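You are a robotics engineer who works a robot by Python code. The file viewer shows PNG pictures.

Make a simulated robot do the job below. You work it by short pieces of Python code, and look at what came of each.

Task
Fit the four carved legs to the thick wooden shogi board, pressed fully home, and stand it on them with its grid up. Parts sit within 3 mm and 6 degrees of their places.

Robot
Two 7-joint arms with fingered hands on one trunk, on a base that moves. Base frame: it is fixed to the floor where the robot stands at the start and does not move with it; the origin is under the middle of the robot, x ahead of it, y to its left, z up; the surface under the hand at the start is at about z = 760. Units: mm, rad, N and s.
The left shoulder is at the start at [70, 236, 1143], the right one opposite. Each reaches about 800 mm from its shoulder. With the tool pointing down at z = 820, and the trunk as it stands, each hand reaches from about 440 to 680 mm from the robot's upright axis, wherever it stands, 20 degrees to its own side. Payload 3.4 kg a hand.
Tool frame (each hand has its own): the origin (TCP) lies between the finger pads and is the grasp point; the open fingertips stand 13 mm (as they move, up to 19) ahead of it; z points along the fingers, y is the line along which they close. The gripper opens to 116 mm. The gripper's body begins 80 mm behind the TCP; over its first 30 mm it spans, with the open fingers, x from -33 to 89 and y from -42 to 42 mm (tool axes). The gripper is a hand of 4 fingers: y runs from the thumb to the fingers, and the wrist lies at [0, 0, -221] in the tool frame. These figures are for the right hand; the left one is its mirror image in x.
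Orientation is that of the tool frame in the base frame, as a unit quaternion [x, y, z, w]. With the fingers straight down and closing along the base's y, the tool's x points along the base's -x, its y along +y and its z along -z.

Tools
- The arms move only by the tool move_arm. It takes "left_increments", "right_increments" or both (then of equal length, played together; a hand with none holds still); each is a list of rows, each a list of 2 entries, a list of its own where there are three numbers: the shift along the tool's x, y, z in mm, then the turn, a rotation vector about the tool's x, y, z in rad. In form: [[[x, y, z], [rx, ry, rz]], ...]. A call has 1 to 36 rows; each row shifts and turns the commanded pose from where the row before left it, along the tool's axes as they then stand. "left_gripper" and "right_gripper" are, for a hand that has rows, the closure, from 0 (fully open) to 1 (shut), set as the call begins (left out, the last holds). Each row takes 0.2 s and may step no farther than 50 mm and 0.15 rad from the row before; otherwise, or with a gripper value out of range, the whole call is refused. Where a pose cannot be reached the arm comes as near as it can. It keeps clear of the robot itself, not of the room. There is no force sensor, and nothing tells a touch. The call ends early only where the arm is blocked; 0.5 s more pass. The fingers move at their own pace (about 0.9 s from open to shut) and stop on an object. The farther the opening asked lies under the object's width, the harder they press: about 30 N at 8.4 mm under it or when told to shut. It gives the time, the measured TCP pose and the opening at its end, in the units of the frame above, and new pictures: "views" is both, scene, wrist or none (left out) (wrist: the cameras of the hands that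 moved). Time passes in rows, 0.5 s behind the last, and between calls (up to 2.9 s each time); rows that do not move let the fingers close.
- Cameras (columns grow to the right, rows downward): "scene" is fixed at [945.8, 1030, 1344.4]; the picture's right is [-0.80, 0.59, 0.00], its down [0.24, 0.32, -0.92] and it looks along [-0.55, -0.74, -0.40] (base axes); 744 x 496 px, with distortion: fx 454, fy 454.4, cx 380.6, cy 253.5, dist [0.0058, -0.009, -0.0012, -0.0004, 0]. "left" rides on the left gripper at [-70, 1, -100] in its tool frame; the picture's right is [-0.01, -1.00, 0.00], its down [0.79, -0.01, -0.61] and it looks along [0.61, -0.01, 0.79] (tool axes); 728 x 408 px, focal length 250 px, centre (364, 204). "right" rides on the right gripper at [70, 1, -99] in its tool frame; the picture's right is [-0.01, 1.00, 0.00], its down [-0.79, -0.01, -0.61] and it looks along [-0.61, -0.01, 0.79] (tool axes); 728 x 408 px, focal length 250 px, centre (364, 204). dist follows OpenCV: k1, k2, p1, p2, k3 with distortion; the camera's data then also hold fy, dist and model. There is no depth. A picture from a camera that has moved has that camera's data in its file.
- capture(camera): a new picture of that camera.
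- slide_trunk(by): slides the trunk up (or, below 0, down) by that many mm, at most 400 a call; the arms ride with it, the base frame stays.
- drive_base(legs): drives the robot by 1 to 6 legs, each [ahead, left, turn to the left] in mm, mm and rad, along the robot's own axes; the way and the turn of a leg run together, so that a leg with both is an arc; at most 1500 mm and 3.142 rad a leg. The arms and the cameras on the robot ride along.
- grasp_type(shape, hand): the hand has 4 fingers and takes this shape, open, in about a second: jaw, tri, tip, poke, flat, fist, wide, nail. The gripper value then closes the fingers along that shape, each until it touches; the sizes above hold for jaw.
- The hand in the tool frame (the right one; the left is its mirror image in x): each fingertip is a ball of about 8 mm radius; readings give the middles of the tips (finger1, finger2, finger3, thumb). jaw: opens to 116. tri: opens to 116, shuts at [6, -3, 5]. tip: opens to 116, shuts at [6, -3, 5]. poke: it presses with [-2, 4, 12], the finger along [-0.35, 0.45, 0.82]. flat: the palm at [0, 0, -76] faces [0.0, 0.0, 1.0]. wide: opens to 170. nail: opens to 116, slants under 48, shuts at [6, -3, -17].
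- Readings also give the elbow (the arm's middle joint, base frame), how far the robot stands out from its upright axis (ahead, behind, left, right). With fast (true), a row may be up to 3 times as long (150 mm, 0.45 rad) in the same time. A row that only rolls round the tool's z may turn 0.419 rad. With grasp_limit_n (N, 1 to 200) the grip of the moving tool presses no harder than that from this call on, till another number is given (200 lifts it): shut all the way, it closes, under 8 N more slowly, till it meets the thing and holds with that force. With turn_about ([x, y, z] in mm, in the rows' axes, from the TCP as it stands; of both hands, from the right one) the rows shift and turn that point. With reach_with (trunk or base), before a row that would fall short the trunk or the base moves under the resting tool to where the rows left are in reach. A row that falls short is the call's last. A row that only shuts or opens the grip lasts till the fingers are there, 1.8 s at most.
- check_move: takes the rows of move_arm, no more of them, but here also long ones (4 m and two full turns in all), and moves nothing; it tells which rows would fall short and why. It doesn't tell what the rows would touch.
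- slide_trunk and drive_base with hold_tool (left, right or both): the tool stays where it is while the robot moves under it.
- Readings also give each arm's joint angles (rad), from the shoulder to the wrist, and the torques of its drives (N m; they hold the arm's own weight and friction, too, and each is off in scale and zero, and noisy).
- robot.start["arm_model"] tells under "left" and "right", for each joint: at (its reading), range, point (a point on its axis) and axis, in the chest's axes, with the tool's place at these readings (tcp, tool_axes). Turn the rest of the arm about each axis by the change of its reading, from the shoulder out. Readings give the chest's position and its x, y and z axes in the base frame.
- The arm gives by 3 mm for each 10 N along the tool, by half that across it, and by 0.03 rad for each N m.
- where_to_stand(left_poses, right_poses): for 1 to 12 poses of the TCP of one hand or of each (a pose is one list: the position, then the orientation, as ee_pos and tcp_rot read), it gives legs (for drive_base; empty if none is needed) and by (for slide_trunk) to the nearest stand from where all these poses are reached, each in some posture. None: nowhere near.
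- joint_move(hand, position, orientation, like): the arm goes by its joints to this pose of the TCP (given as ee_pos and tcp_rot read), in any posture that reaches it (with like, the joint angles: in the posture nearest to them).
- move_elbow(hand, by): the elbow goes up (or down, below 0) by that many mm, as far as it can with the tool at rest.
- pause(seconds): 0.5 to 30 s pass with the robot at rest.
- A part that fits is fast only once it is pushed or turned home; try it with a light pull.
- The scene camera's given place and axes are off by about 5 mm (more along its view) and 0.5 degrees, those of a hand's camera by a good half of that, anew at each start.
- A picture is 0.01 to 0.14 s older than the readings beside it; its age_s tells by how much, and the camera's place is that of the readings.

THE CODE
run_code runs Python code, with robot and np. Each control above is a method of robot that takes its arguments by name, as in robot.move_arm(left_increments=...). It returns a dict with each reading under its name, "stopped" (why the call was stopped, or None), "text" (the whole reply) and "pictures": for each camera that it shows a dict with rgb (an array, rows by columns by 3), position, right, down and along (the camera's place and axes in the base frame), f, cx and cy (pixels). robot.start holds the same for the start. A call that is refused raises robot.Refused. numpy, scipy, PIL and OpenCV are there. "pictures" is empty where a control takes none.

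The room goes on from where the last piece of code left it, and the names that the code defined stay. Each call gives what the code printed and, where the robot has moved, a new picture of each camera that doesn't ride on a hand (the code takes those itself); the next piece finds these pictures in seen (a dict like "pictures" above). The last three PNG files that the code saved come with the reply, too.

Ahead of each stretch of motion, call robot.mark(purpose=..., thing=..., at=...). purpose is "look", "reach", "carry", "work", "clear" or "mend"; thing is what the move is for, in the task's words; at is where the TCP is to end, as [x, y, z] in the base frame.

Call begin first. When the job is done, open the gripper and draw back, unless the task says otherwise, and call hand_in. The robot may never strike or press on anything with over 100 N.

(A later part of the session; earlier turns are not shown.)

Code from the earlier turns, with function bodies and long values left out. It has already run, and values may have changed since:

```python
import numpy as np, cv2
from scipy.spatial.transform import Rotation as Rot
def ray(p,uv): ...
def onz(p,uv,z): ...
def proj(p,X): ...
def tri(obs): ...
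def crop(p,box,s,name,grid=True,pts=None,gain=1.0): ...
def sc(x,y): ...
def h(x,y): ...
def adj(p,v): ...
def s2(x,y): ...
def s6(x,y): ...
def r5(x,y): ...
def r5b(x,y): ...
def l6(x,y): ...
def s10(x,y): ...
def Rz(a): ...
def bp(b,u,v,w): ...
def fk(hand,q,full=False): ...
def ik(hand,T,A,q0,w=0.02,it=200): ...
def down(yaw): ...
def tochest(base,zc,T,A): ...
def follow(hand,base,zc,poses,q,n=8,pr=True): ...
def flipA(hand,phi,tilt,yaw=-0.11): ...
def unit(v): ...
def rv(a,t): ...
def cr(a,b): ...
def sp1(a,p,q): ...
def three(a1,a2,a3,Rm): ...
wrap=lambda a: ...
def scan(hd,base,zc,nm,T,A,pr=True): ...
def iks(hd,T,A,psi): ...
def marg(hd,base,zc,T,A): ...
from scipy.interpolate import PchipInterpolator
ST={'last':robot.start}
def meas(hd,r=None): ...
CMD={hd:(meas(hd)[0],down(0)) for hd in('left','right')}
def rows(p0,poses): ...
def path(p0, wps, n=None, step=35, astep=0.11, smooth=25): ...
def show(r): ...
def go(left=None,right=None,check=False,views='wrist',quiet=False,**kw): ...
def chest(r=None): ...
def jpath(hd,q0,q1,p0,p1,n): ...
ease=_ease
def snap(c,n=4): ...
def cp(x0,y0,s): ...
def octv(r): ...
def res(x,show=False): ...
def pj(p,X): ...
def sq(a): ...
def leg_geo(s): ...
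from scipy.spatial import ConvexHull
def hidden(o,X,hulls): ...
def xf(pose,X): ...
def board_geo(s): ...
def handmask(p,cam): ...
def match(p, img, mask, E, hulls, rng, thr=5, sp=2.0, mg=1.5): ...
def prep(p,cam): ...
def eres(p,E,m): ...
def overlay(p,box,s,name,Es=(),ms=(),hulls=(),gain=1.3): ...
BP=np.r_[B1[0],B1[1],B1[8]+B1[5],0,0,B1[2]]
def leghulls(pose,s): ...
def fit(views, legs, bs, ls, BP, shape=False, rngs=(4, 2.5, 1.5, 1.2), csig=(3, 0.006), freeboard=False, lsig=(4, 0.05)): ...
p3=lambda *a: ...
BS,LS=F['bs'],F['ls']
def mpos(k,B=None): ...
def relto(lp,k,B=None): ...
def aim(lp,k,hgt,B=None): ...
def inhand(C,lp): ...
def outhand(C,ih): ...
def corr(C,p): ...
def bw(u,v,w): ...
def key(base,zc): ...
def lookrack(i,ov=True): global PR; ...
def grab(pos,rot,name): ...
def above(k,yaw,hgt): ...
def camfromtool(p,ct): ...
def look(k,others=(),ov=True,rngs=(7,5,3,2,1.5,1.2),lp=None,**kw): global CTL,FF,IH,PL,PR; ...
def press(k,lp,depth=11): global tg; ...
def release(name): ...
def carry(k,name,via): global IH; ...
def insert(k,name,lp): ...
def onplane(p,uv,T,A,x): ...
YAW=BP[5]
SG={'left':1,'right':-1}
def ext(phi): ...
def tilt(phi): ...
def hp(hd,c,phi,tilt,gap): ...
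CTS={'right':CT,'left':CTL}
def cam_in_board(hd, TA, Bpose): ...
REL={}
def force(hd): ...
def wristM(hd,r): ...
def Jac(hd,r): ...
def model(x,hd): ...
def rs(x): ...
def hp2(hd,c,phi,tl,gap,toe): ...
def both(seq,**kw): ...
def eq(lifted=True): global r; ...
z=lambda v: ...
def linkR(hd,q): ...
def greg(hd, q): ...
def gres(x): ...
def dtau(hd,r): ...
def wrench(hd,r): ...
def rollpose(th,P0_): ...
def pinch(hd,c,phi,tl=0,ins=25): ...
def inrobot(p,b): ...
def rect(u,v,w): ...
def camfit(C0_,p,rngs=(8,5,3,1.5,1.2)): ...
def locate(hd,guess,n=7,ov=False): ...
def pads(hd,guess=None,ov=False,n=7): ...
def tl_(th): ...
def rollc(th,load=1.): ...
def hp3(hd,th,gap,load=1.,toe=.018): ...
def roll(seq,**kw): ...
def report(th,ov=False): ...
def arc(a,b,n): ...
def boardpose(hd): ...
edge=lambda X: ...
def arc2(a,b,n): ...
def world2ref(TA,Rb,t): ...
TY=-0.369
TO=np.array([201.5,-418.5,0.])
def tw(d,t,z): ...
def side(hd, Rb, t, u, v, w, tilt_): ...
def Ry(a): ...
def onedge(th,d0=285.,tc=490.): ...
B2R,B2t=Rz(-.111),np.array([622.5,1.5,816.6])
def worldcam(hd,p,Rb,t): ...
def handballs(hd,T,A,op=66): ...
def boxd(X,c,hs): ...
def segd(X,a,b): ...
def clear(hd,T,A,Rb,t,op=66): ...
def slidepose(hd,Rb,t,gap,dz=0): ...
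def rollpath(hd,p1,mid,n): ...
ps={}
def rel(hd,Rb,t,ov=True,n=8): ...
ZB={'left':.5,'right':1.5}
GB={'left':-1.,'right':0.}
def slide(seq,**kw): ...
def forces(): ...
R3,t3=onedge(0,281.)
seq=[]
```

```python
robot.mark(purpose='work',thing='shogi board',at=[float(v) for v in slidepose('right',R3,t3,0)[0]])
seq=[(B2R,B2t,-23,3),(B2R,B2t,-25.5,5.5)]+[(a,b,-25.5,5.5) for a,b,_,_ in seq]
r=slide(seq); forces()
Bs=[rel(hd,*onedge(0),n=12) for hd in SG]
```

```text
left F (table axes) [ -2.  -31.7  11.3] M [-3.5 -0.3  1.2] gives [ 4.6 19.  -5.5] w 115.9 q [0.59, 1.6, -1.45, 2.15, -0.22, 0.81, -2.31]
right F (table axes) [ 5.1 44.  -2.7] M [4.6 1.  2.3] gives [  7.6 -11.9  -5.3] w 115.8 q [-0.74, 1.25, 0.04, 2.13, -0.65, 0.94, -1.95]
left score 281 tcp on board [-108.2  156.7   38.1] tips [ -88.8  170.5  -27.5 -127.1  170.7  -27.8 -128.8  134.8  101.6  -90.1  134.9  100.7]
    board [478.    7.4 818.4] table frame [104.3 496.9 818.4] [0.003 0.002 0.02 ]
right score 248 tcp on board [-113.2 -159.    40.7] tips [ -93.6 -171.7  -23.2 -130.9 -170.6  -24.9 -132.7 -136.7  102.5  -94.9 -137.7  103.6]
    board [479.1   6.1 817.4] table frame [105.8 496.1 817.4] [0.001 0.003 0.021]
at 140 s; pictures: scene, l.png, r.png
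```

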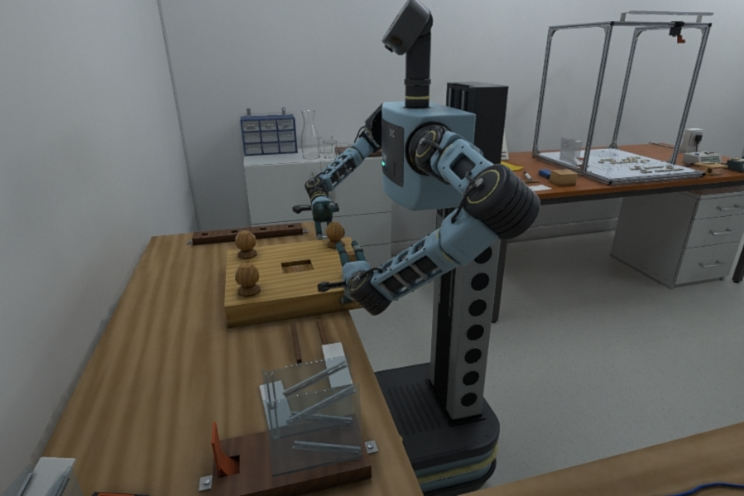

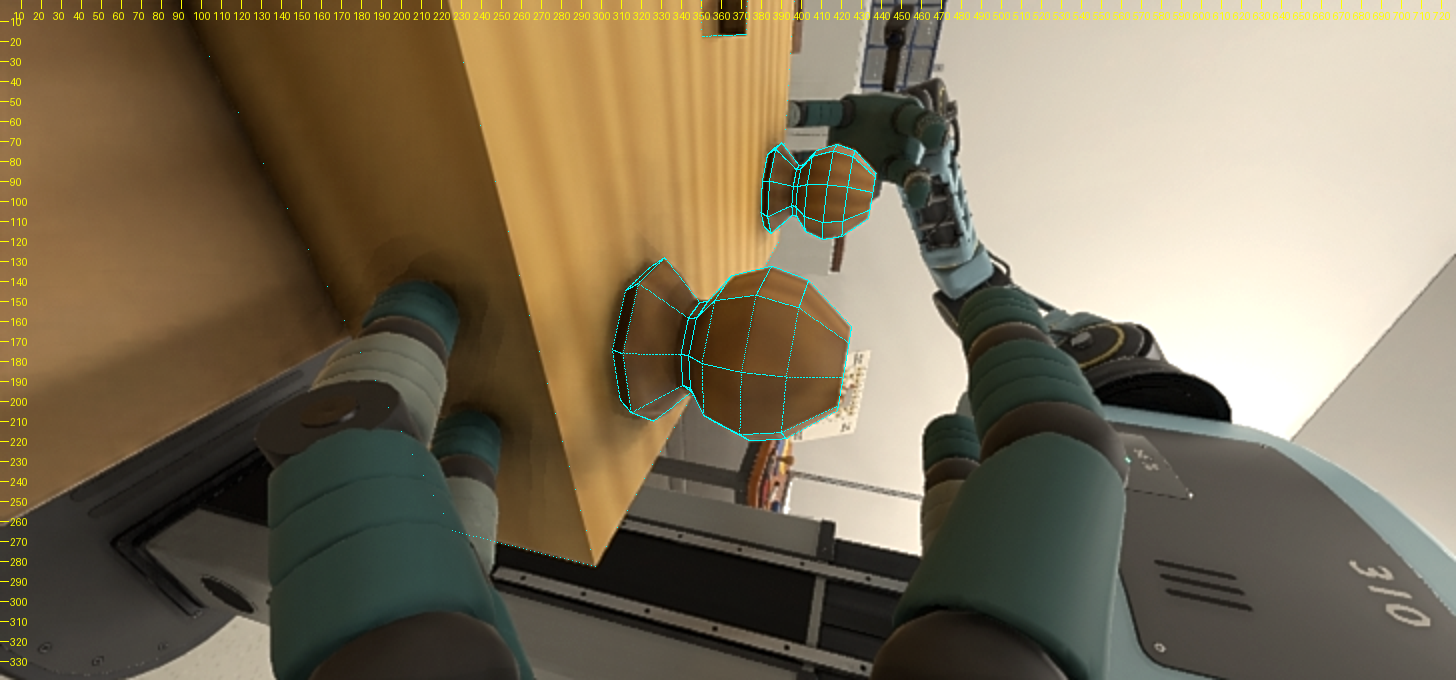

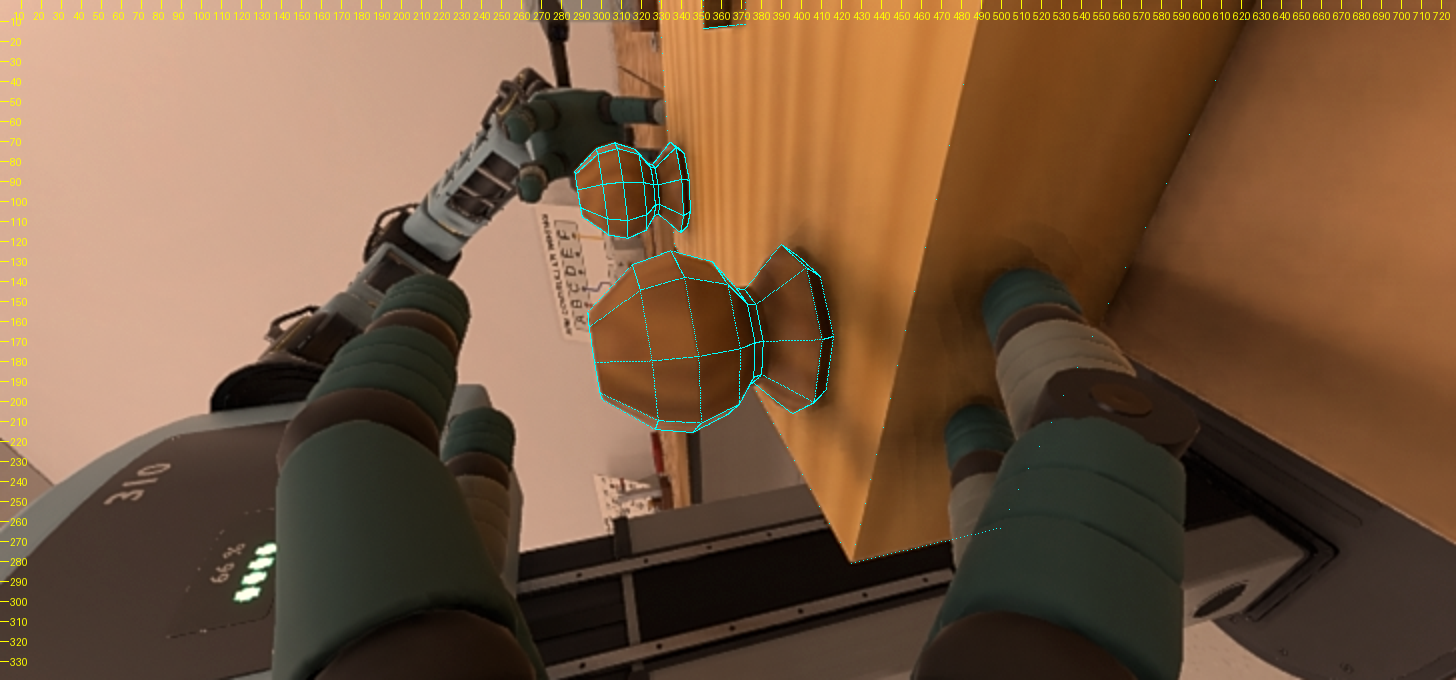

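```python
B3R,B3t=Rz(TY+.02),np.array([478.5,6.7,816.6]); UP=-152.; TL=.035
ps={}
for hd in SG:
    a=slidepose(hd,B3R,B3t,10); b=side(hd,B3R,B3t,UP,186,30,.12); e=side(hd,B3R,B3t,UP,190,-28.5+ZB[hd]+1,TL)
    ps[hd]=path(CMD[hd],[a,b,e],n=12,smooth=8)
    print(hd,np.min([clear(hd,*p,B3R,B3t) for p in ps[hd][3:]],0),'inserted',clear(hd,*side(hd,B3R,B3t,UP,155,-28.5,TL),B3R,B3t,46))
c=go(ps['left'],ps['right'],check=True)
if 'every row is in reach' in c['text']:
    robot.mark(purpose='reach',thing='shogi board',at=[float(v) for v in side('right',B3R,B3t,UP,155,-28.5,TL)[0]])
    r=go(ps['left'],ps['right'],views='none'); forces()
    Bs=[rel(hd,B3R,B3t,n=10) for hd in SG]
```

```text
left [  7.9  34.3  12.5  29.8 131.4 548.7] inserted [  8.8   7.5  11.   28.3 170.8 527. ]
right [  9.9  34.5   9.5 380.7 702.4  65.7] inserted [  8.8   7.5   8.3 355.8 692.   80.2]
every row is in reach
left fingertips at the last pose, as now bent (base frame): [[419.0, 228.0, 723.0], [383.0, 240.0, 723.0], [381.0, 236.0, 857.0], [417.0, 223.0, 856.0]]
right fingertips at the last pose, as now bent (base frame): [[291.0, -125.0, 723.0], [255.0, -112.0, 723.0], [256.0, -107.0, 855.0], [292.0, -120.0, 855.0]]
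t 142.7 stopped None base [119.7, 137.1, -0.368] chest [121.0, 137.2, 1141.9]
left [401.6 238.2 789.7] err [1.  1.  0.1] rot err mrad [-1.8  0.8 -3.4] w 115.8 
   q [0.407, 1.37, -1.564, 1.742, 0.002, 1.161, -2.73] elb [397.8, 564.7, 1064.8] 
   tq [3.36, 6.36, 2.75, 1.48, 0.27, 0.68, -0.05] 
   tips [[-18.6, 66.0, 4.7], [18.6, 66.2, 4.9], [19.9, -67.3, 4.3], [-18.8, -66.0, 4.4]]
right [ 269.7 -120.   789.3] err [-1.  -0.1 -1.3] rot err mrad [-1.4 -3.   2.3] w 115.9 
   q [-0.557, 0.967, -0.215, 1.719, -0.651, 1.325, -2.215] elb [-36.2, -295.4, 992.5] 
   tq [1.91, 5.96, 3.17, 3.54, 0.62, 0.43, -0.01] 
   tips [[18.6, 65.3, 4.8], [-18.7, 66.1, 5.6], [-18.7, -65.8, 4.9], [19.2, -66.0, 4.5]]
left F (table axes) [ 2.3 -0.2 -2.8] M [-0.5  0.  -0.5] gives [0.5 1.3 0.1] w 115.8 q [0.41, 1.37, -1.56, 1.74, 0.0, 1.16, -2.73]
right F (table axes) [ 0.9  0.4 -0.5] M [0.  0.  0.2] gives [-0.9 -0.5 -1.3] w 115.9 q [-0.56, 0.97, -0.22, 1.72, -0.65, 1.32, -2.22]
left score 138 tcp on board [-149.2  191.   -28.6] tips [-130.9  188.2  -94.8 -168.1  188.3  -94.9 -168.9  184.7   38.6 -130.2  184.4   37.1]
    board [477.1   7.9 818.6] table frame [103.3 497.1 818.6] [ 0.002 -0.004  0.003]
right score 106 tcp on board [-152.9 -188.5  -27.8] tips [-134.1 -186.   -93.2 -171.4 -185.1  -94.1 -171.7 -181.4   37.8 -133.8 -181.8   38.1]
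    board [477.3   5.8 816.9] table frame [104.2 495.2 816.9] [-0.002 -0.001  0.004]
at 143 s; pictures: scene, l.png, r.png
```

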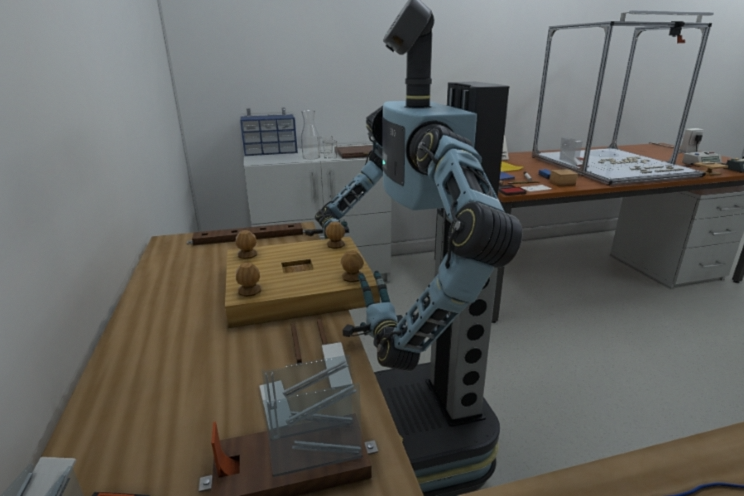

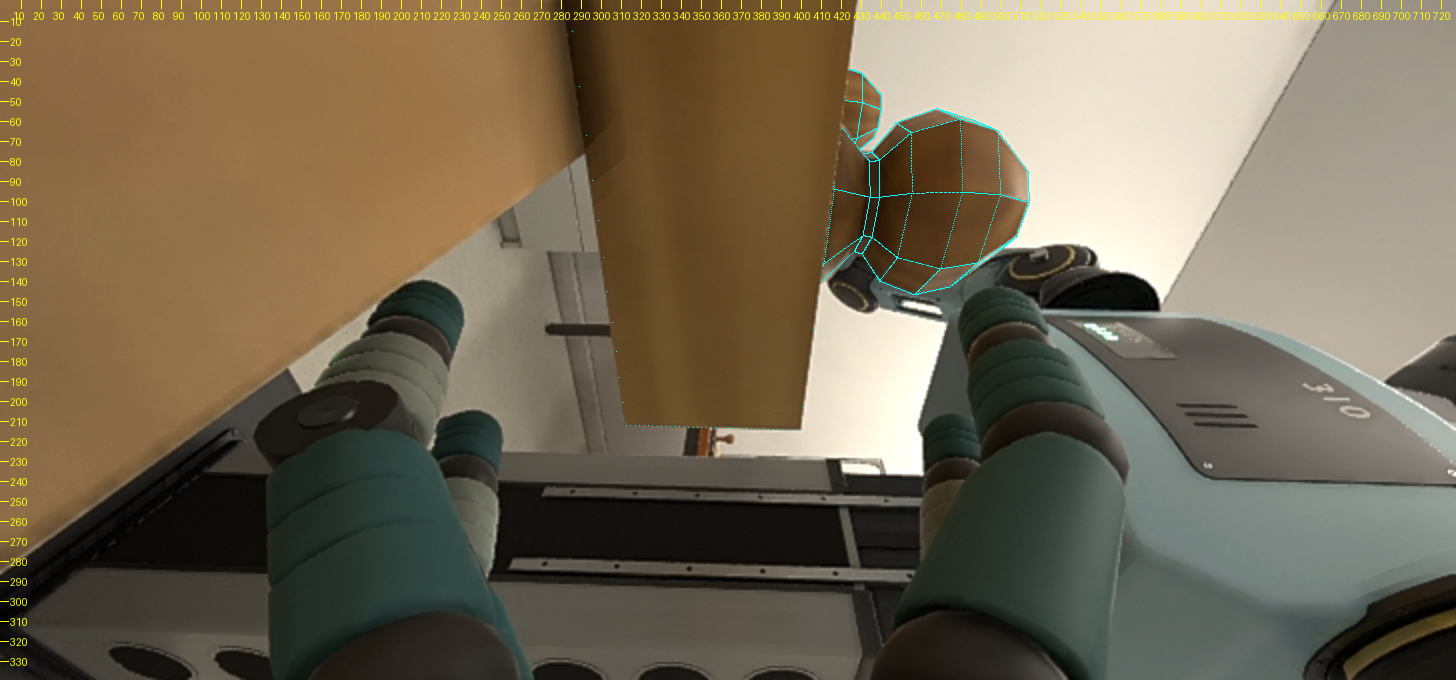

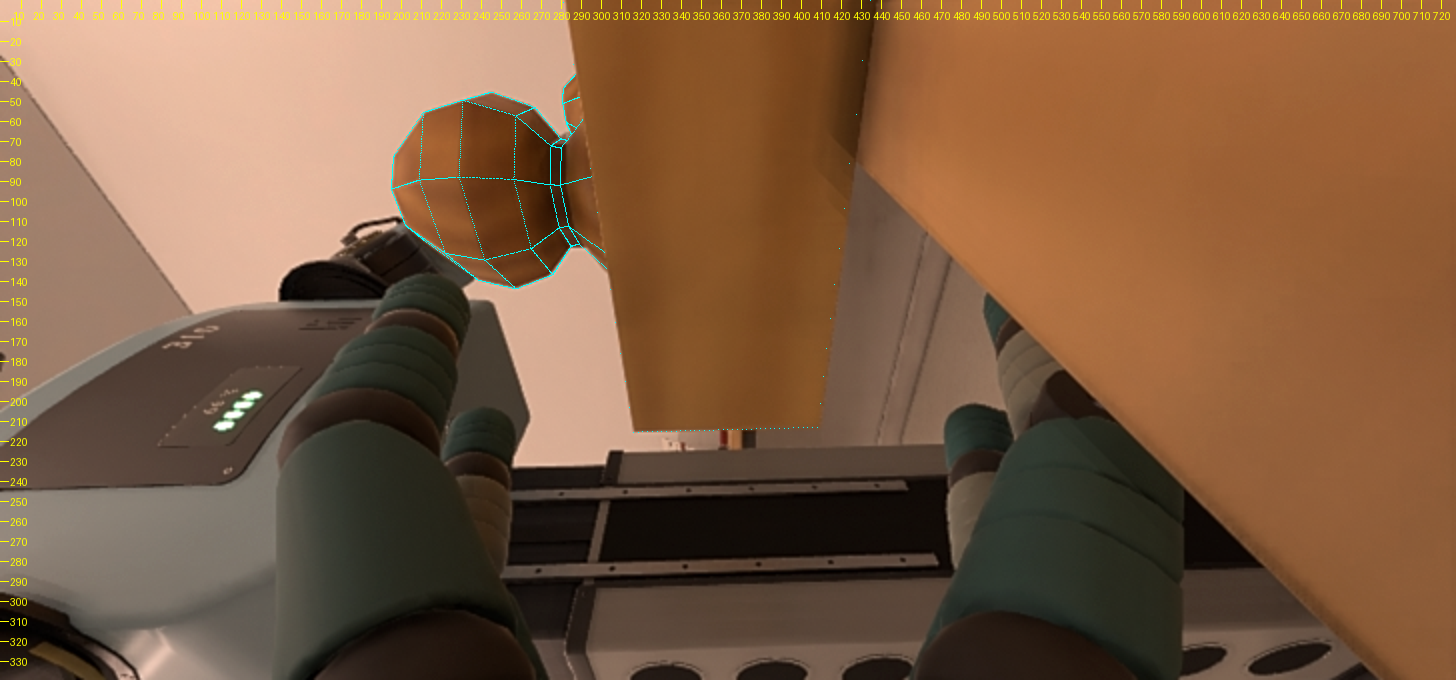

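```python
B3R,B3t=Rz(TY+.023),np.array([477.3,6.8,816.6])
ps={}
for hd,dv in(('left',[-2,-37.5,0]),('right',[.5,34,-.5])):
    T,A=CMD[hd]; ps[hd]=path(CMD[hd],[(T+B3R@np.array(dv,float),Rz(.003)@A)],n=6)
r=go(ps['left'],ps['right'],views='none',quiet=True,left_gripper=.33,right_gripper=.33); forces()
Bs=[rel(hd,B3R,B3t,n=6,ov=False) for hd in SG]
ok=all(abs(((REL[hd][0]-BP[:3])@Rz(YAW))[2]+28.5)<3 and 150<abs(((REL[hd][0]-BP[:3])@Rz(YAW))[1])<158 for hd in SG)
if ok:
    r=go([CMD['left']],[CMD['right']],views='none',quiet=True,left_gripper=1.,right_gripper=1.); forces()
    Bs=[rel(hd,B3R,B3t,n=6) for hd in SG]
```

```text
left F (table axes) [ 3.5 -0.8 -5. ] M [-1.1  0.  -1. ] gives [ 0.8 -0.9  1.1] w 78.3 q [0.44, 1.32, -1.61, 1.82, 0.03, 1.04, -2.75]
right F (table axes) [-0.7 -0.6  0.3] M [-0.  -0.  -0.2] gives [ 0.4 -0.1 -0.1] w 77.7 q [-0.53, 0.92, -0.27, 1.78, -0.7, 1.24, -2.18]
left score 125 tcp on board [-151.8  151.6  -27.7] tips [-133.   148.7  -74.9 -171.4  147.6  -74.1 -170.4  145.    18.8 -132.4  145.    18. ]
    board [473.7   5.6 819.5] table frame [100.9 493.7 819.5] [ 0.002 -0.009 -0.02 ]
right score 97 tcp on board [-153.8 -151.7  -26. ] tips [-135.9 -148.5  -73.1 -173.1 -147.7  -73.  -172.7 -144.4   20.2 -134.1 -147.    20.4]
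    board [476.8   7.  816.7] table frame [103.3 496.1 816.7] [-0.008 -0.013  0.023]
left F (table axes) [ 2.4  0.1 -5.2] M [-1.1 -0.  -0.5] gives [ 0.9 -1.   1. ] w 52.0 q [0.44, 1.32, -1.61, 1.81, 0.03, 1.04, -2.75]
right F (table axes) [-1.5 -1.1 -1. ] M [-0.3  0.1 -0.4] gives [0.5 0.2 0.4] w 51.3 q [-0.53, 0.93, -0.27, 1.78, -0.7, 1.24, -2.18]
left score 118 tcp on board [-151.7  151.2  -27.9] tips [-133.2  147.5  -63.6 -171.   146.3  -64.  -170.8  145.1    4.5 -131.5  145.     4.8]
    board [473.8   6.  819.4] table frame [100.9 494.1 819.4] [ 0.004 -0.011 -0.019]
right score 91 tcp on board [-153.6 -151.4  -25.9] tips [-134.8 -148.7  -61.4 -172.8 -147.8  -60.7 -172.  -145.     7.3 -134.8 -146.7    6.6]
    board [476.9   7.  816.1] table frame [103.4 496.2 816.1] [-0.011 -0.009  0.022]
at 146 s; pictures: scene, l.png, r.png
```

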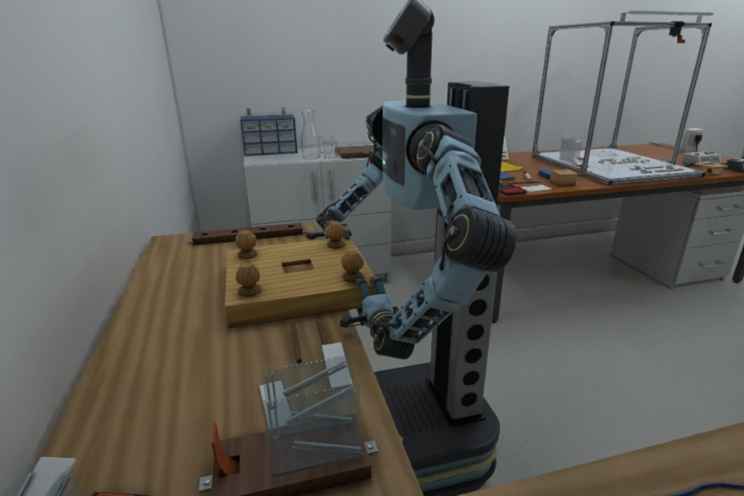

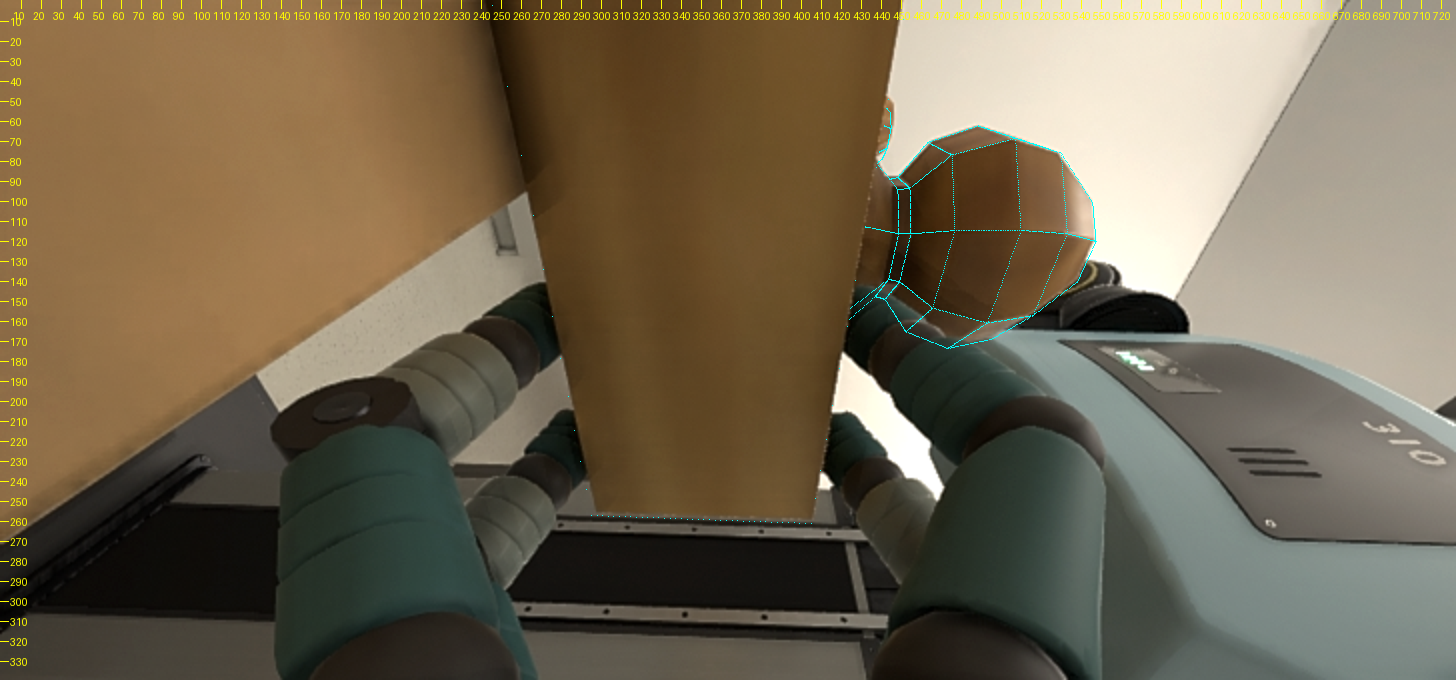

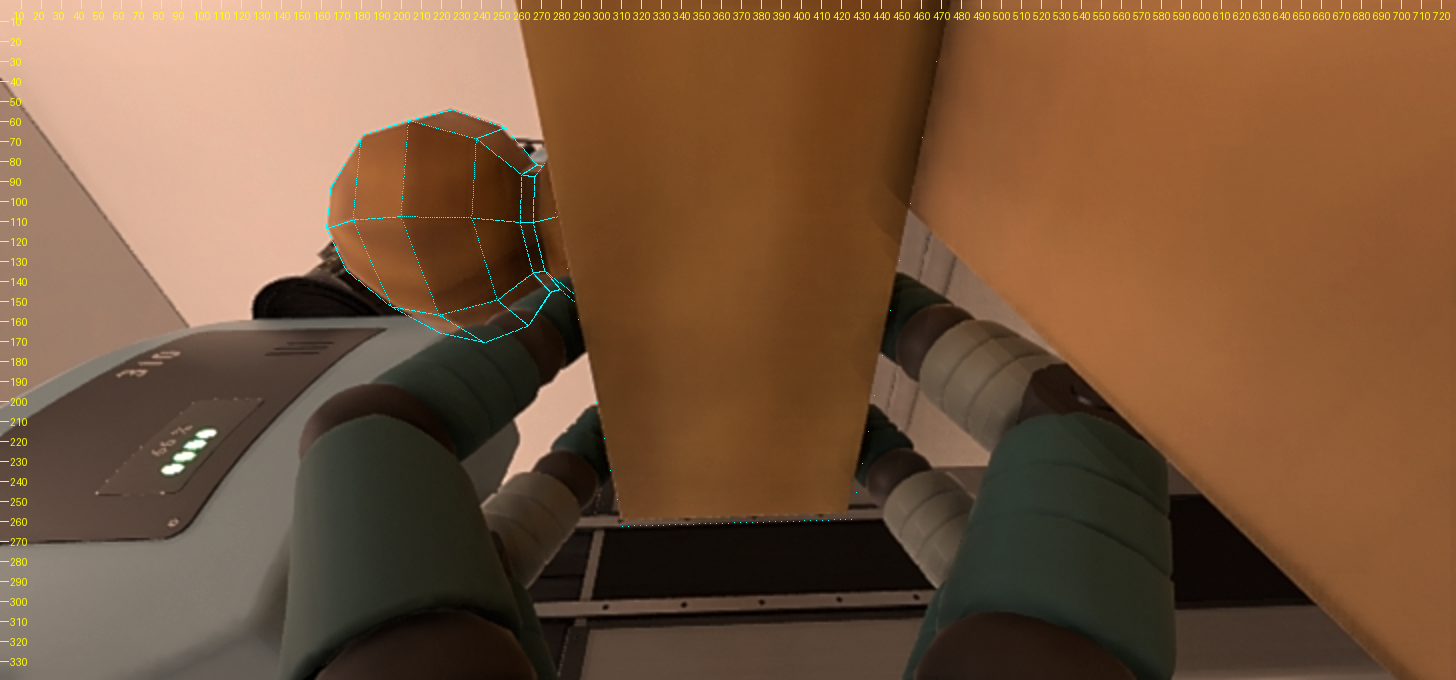

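```python
print(CMD)
print(ST['last']['text'])
p=robot.capture(camera='scene')
from PIL import Image
Image.fromarray(p['pictures']['scene']['rgb']).resize((1488,992)).save('s.png')
```

```text
{'left': (array([386. , 202.6, 789.6]), array([[-0.9,  0. , -0.3],
       [ 0.3,  0. , -0.9],
       [ 0. , -1. , -0. ]])), 'right': (array([282.7, -88.1, 790.1]), array([[ 0.9, -0. ,  0.3],
       [-0.3, -0. ,  0.9],
       [-0. , -1. , -0. ]]))}
t: 146.1
left_ee_pos: [386.5, 201.4, 790.6]
left_tcp_rot: [0.122, 0.708, -0.685, -0.119]
left_width: 52.0
left_shape: jaw
left_fingertips: [[-18.8, 35.4, 5.2], [19.0, 36.2, 5.5], [19.7, -32.3, 4.7], [-19.6, -33.1, 5.7]]
left_joint angles: [0.445, 1.325, -1.613, 1.813, 0.026, 1.038, -2.751]
left_joint torques: [3.5, 5.56, 2.31, 1.52, 0.28, 0.7, -0.1]
left_elbow: [401.6, 559.5, 1057.0]
right_ee_pos: [283.2, -88.0, 790.5]
right_tcp_rot: [0.709, -0.123, 0.121, -0.683]
right_width: 51.3
right_shape: jaw
right_fingertips: [[19.0, 35.3, 4.0], [-19.1, 34.8, 4.1], [-18.7, -33.2, 5.2], [18.5, -32.7, 4.3]]
right_joint angles: [-0.531, 0.927, -0.267, 1.784, -0.703, 1.241, -2.176]
right_joint torques: [0.91, 6.06, 2.7, 2.99, 0.28, 0.14, 0.04]
right_elbow: [-35.9, -284.6, 982.5]
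left joints allow a turn about the tool's z of: [0.349, -5.934]
right joints allow a turn about the tool's z of: [5.585, -1.047]
trunk travel left (down, up): [-649.0, 291.0]
robot x, y, heading: [119.7, 137.1, -0.368]
stands out: [332.0, 263.0, 557.0, 524.0]
chest position: [120.4, 137.4, 1142.6]
chest axes: [[0.932, -0.3624, -0.0007], [0.3624, 0.932, -0.0003], [0.0007, 0.0, 1.0]]
at 146 s; pictures: s.png
```

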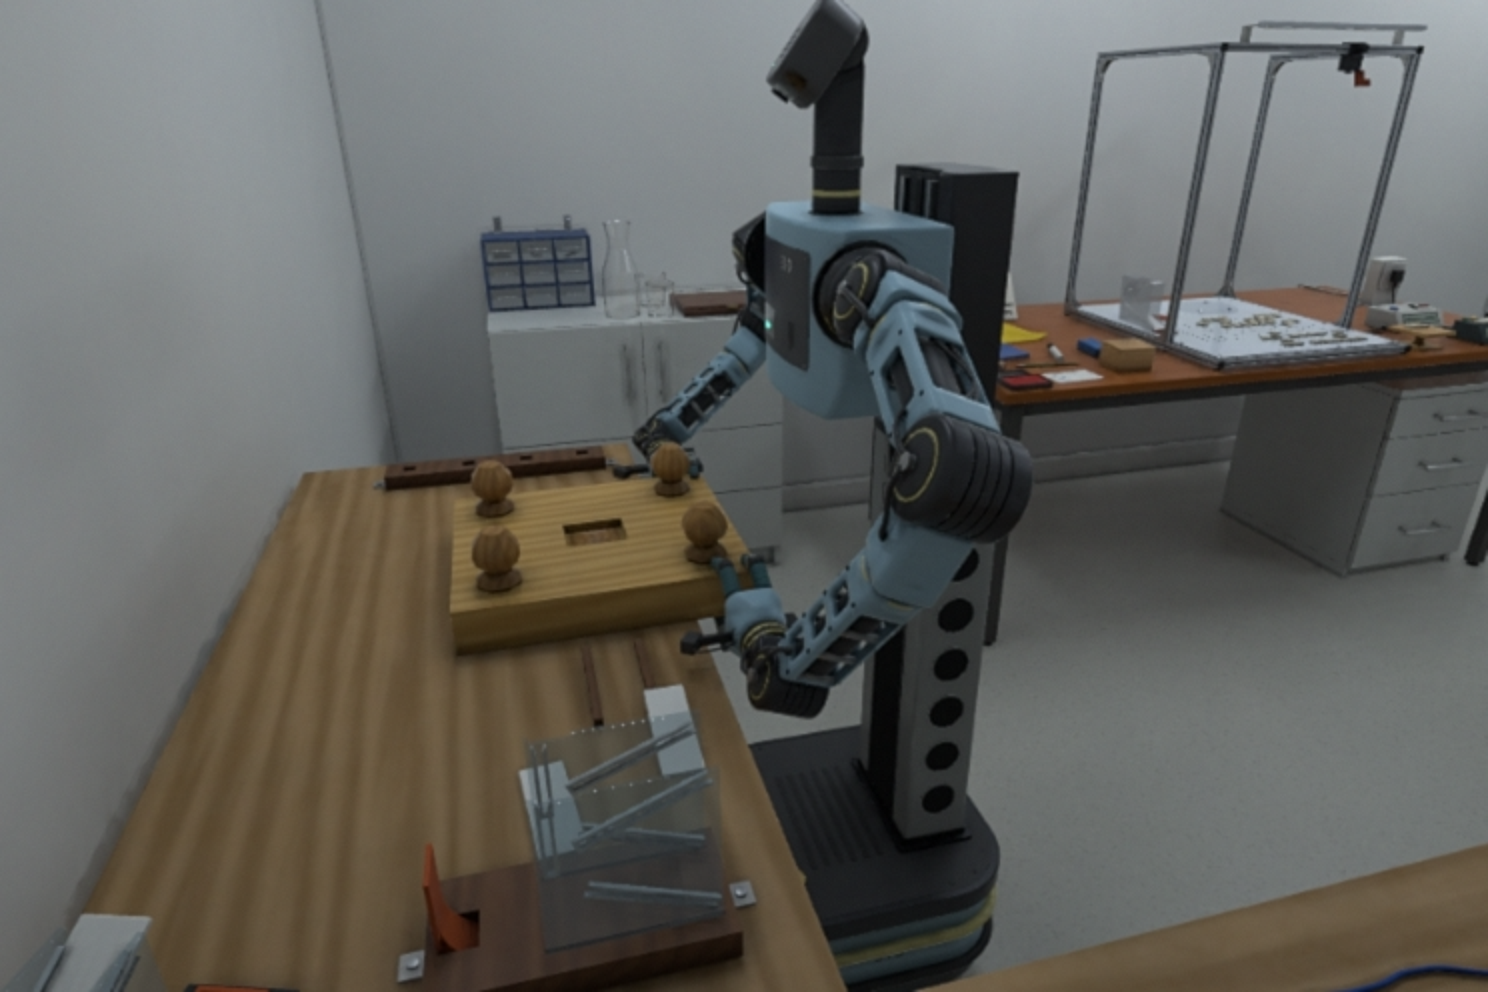

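```python
np.set_printoptions(precision=2,suppress=True)
PIV=B3t+B3R@np.array([182.5,0,-56.9]); AX=B3R[:,1]
G0={h:(CMD[h][0].copy(),CMD[h][1].copy()) for h in SG}
def roll(hd,th,ff=1.0):
    R_=Rot.from_rotvec(AX*th).as_matrix(); T,A=G0[hd]
    T1=PIV+R_@(T-PIV)
    # weight carried by the hands (tangential)
    com=R_@(B3R@np.array([-182.5,0,31.])); lever=-(com@B3R[:,0])
    r_=T1-PIV; r_-=AX*(r_@AX); F=36*lever/np.linalg.norm(r_)/2
    tang=np.cross(AX,r_); tang/=np.linalg.norm(tang)
    return T1+tang*F*0.36*ff,R_@A
for th in np.radians([0,10,30,50,70,80,90]):
    print(round(np.degrees(th)),[roll(h,th)[0] for h in SG])
ths=np.radians(90)*ease(24)
r=go([roll('left',t) for t in ths],[roll('right',t) for t in ths],check=True)
forces()
for h in SG:
    p=snap(h,3); Image.fromarray(p['rgb']).resize((1456,816)).save(h+'.png')
```

```text
0 [array([386.33, 202.52, 793.1 ]), array([282.99, -88.16, 793.62])]
10 [array([396.53, 198.84, 850.52]), array([293.26, -91.86, 850.79])]
30 [array([443.78, 181.81, 955.23]), array([ 340.51, -108.9 ,  954.98])]
50 [array([ 521.47,  153.8 , 1036.4 ]), array([ 418.04, -136.85, 1035.68])]
70 [array([ 620.27,  118.18, 1084.67]), array([ 516.53, -172.35, 1083.56])]
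80 [array([ 674.  ,   98.81, 1094.57]), array([ 570.06, -191.65, 1093.32])]
90 [array([ 728.53,   79.15, 1094.52]), array([ 624.38, -211.23, 1093.16])]
every row is in reach
left fingertips at the last pose, as now bent (base frame): [[694.0, 88.0, 1078.0], [694.0, 88.0, 1116.0], [758.0, 63.0, 1116.0], [758.0, 63.0, 1078.0]]
right fingertips at the last pose, as now bent (base frame): [[593.0, -195.0, 1074.0], [594.0, -196.0, 1112.0], [658.0, -216.0, 1112.0], [658.0, -217.0, 1074.0]]
left F (table axes) [ 2.38  0.12 -5.19] M [-1.06 -0.03 -0.5 ] gives [ 0.87 -0.97  1.  ] w 52.0 q [0.44, 1.32, -1.61, 1.81, 0.03, 1.04, -2.75]
right F (table axes) [-1.52 -1.09 -0.97] M [-0.32  0.06 -0.39] gives [0.45 0.23 0.4 ] w 51.3 q [-0.53, 0.93, -0.27, 1.78, -0.7, 1.24, -2.18]
at 146 s; pictures: scene, left.png, right.png
```

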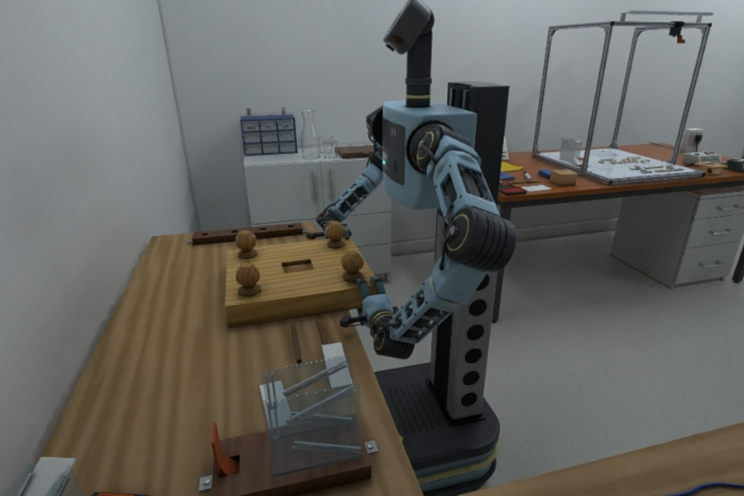

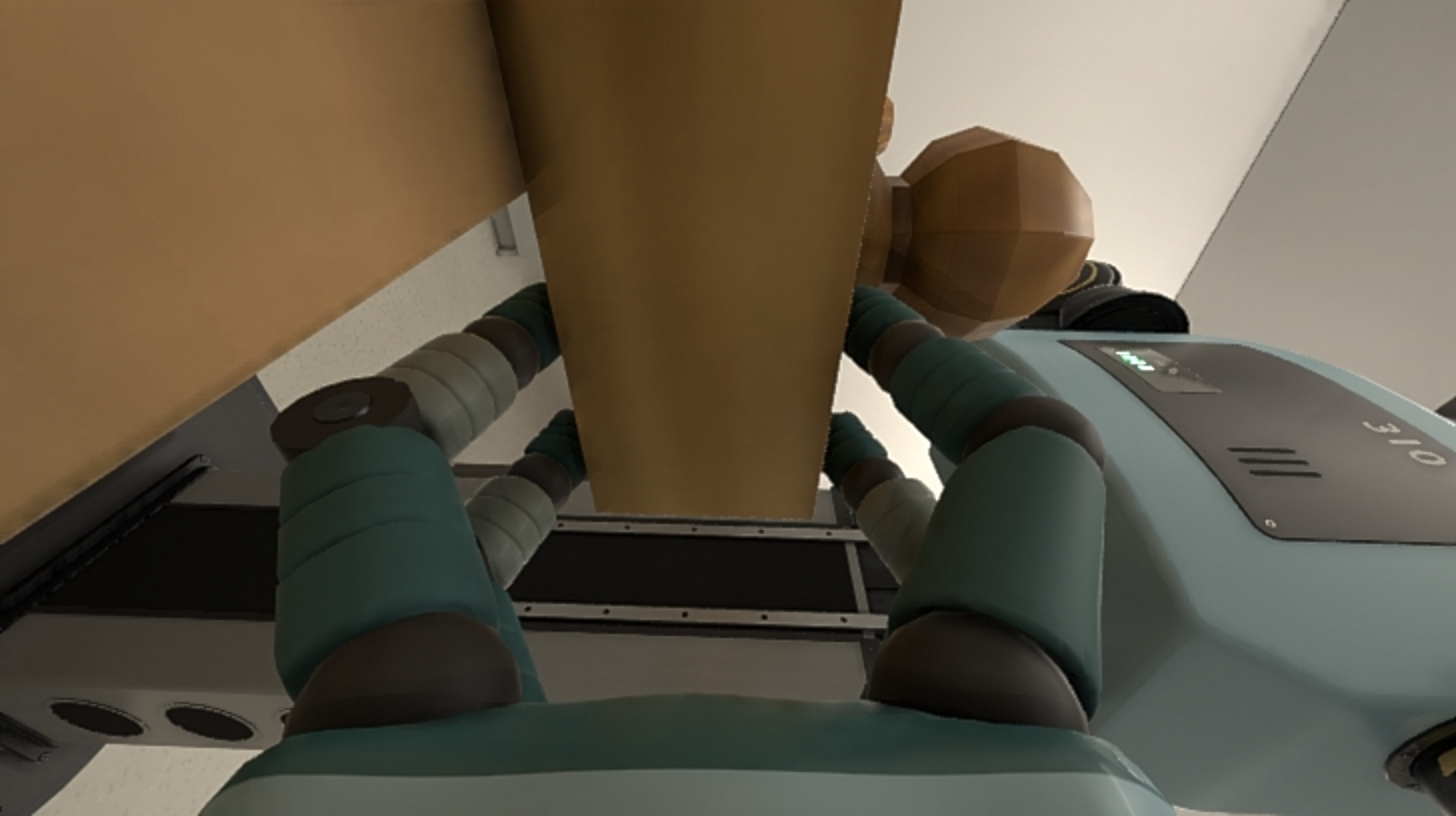

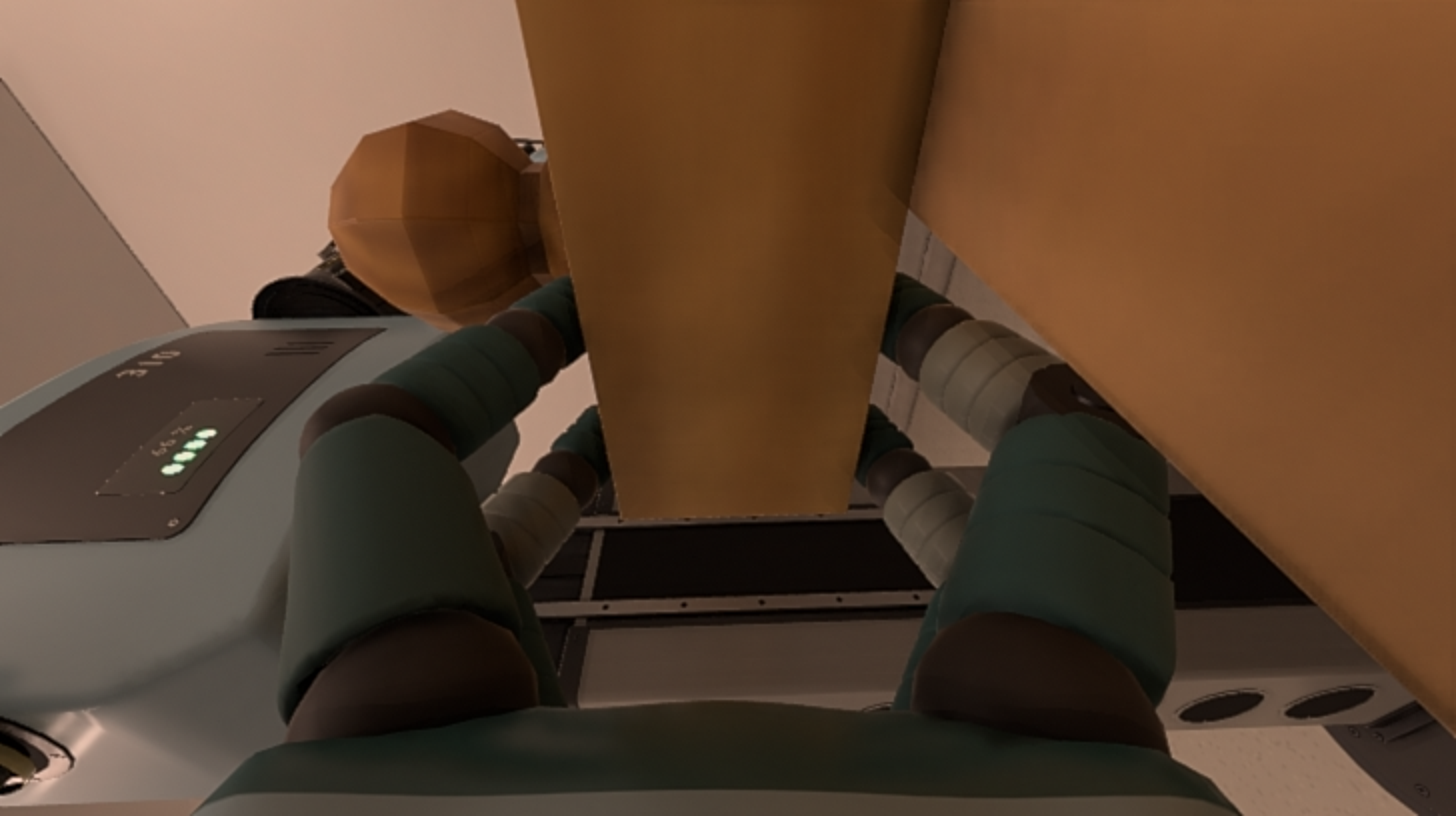

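```python
robot.mark(purpose='carry',thing='shogi board',at=[float(v) for v in roll('right',np.pi/2)[0]])
ths=np.radians(10)*ease(7,0.4)
r=go([roll('left',t,min(1,(i+1)/2)) for i,t in enumerate(ths)],[roll('right',t,min(1,(i+1)/2)) for i,t in enumerate(ths)])
forces()
for h in SG:
    print(h,'vs nominal',Rz(-TY)@(meas(h)[0]-roll(h,ths[-1],0)[0]))
    p=snap(h,3); Image.fromarray(p['rgb']).resize((1456,816)).save(h+'.png')
```

```text
t 148.1 stopped None base [119.7, 137.1, -0.368] chest [122.2, 138.0, 1142.3]
left [398.2 198.9 850.9] err [1.67 0.06 0.38] rot err mrad [ 3.46 -2.42  3.45] w 50.3 
   q [0.513, 1.494, -1.567, 2.025, -0.002, 0.995, -2.452] elb [392.1, 577.0, 1099.0] 
   tq [5.04, 4.87, 5.36, 5.29, 2.0, 3.58, -0.14] 
   tips [[-19.2, 37.0, 5.4], [19.5, 37.1, 5.3], [18.8, -30.6, 3.5], [-19.6, -30.7, 4.0]]
right [293.4 -90.4 848.2] err [ 0.14  1.46 -2.59] rot err mrad [-5.18 -0.07  5.4 ] w 50.9 
   q [-0.625, 1.086, -0.15, 1.981, -0.588, 1.152, -1.93] elb [-36.8, -312.8, 1022.1] 
   tq [3.81, 5.65, 5.22, 3.71, 1.73, 0.28, -0.06] 
   tips [[19.0, 35.3, 4.0], [-19.2, 35.7, 5.1], [-18.6, -31.6, 4.1], [19.1, -31.4, 4.7]]
left F (table axes) [3.03 2.08 8.13] M [-1.66 -0.07 -0.43] gives [1.54 0.66 0.38] w 50.3 q [0.51, 1.49, -1.57, 2.02, -0.0, 1.0, -2.45]
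right F (table axes) [ 3.09 -3.81  3.72] M [ 0.15 -0.02 -0.06] gives [-0.39  1.41 -2.59] w 50.9 q [-0.62, 1.09, -0.15, 1.98, -0.59, 1.15, -1.93]
left vs nominal [2.41 0.68 3.62]
right vs nominal [0.49 1.43 0.67]
at 148 s; pictures: scene, left.png, right.png
```

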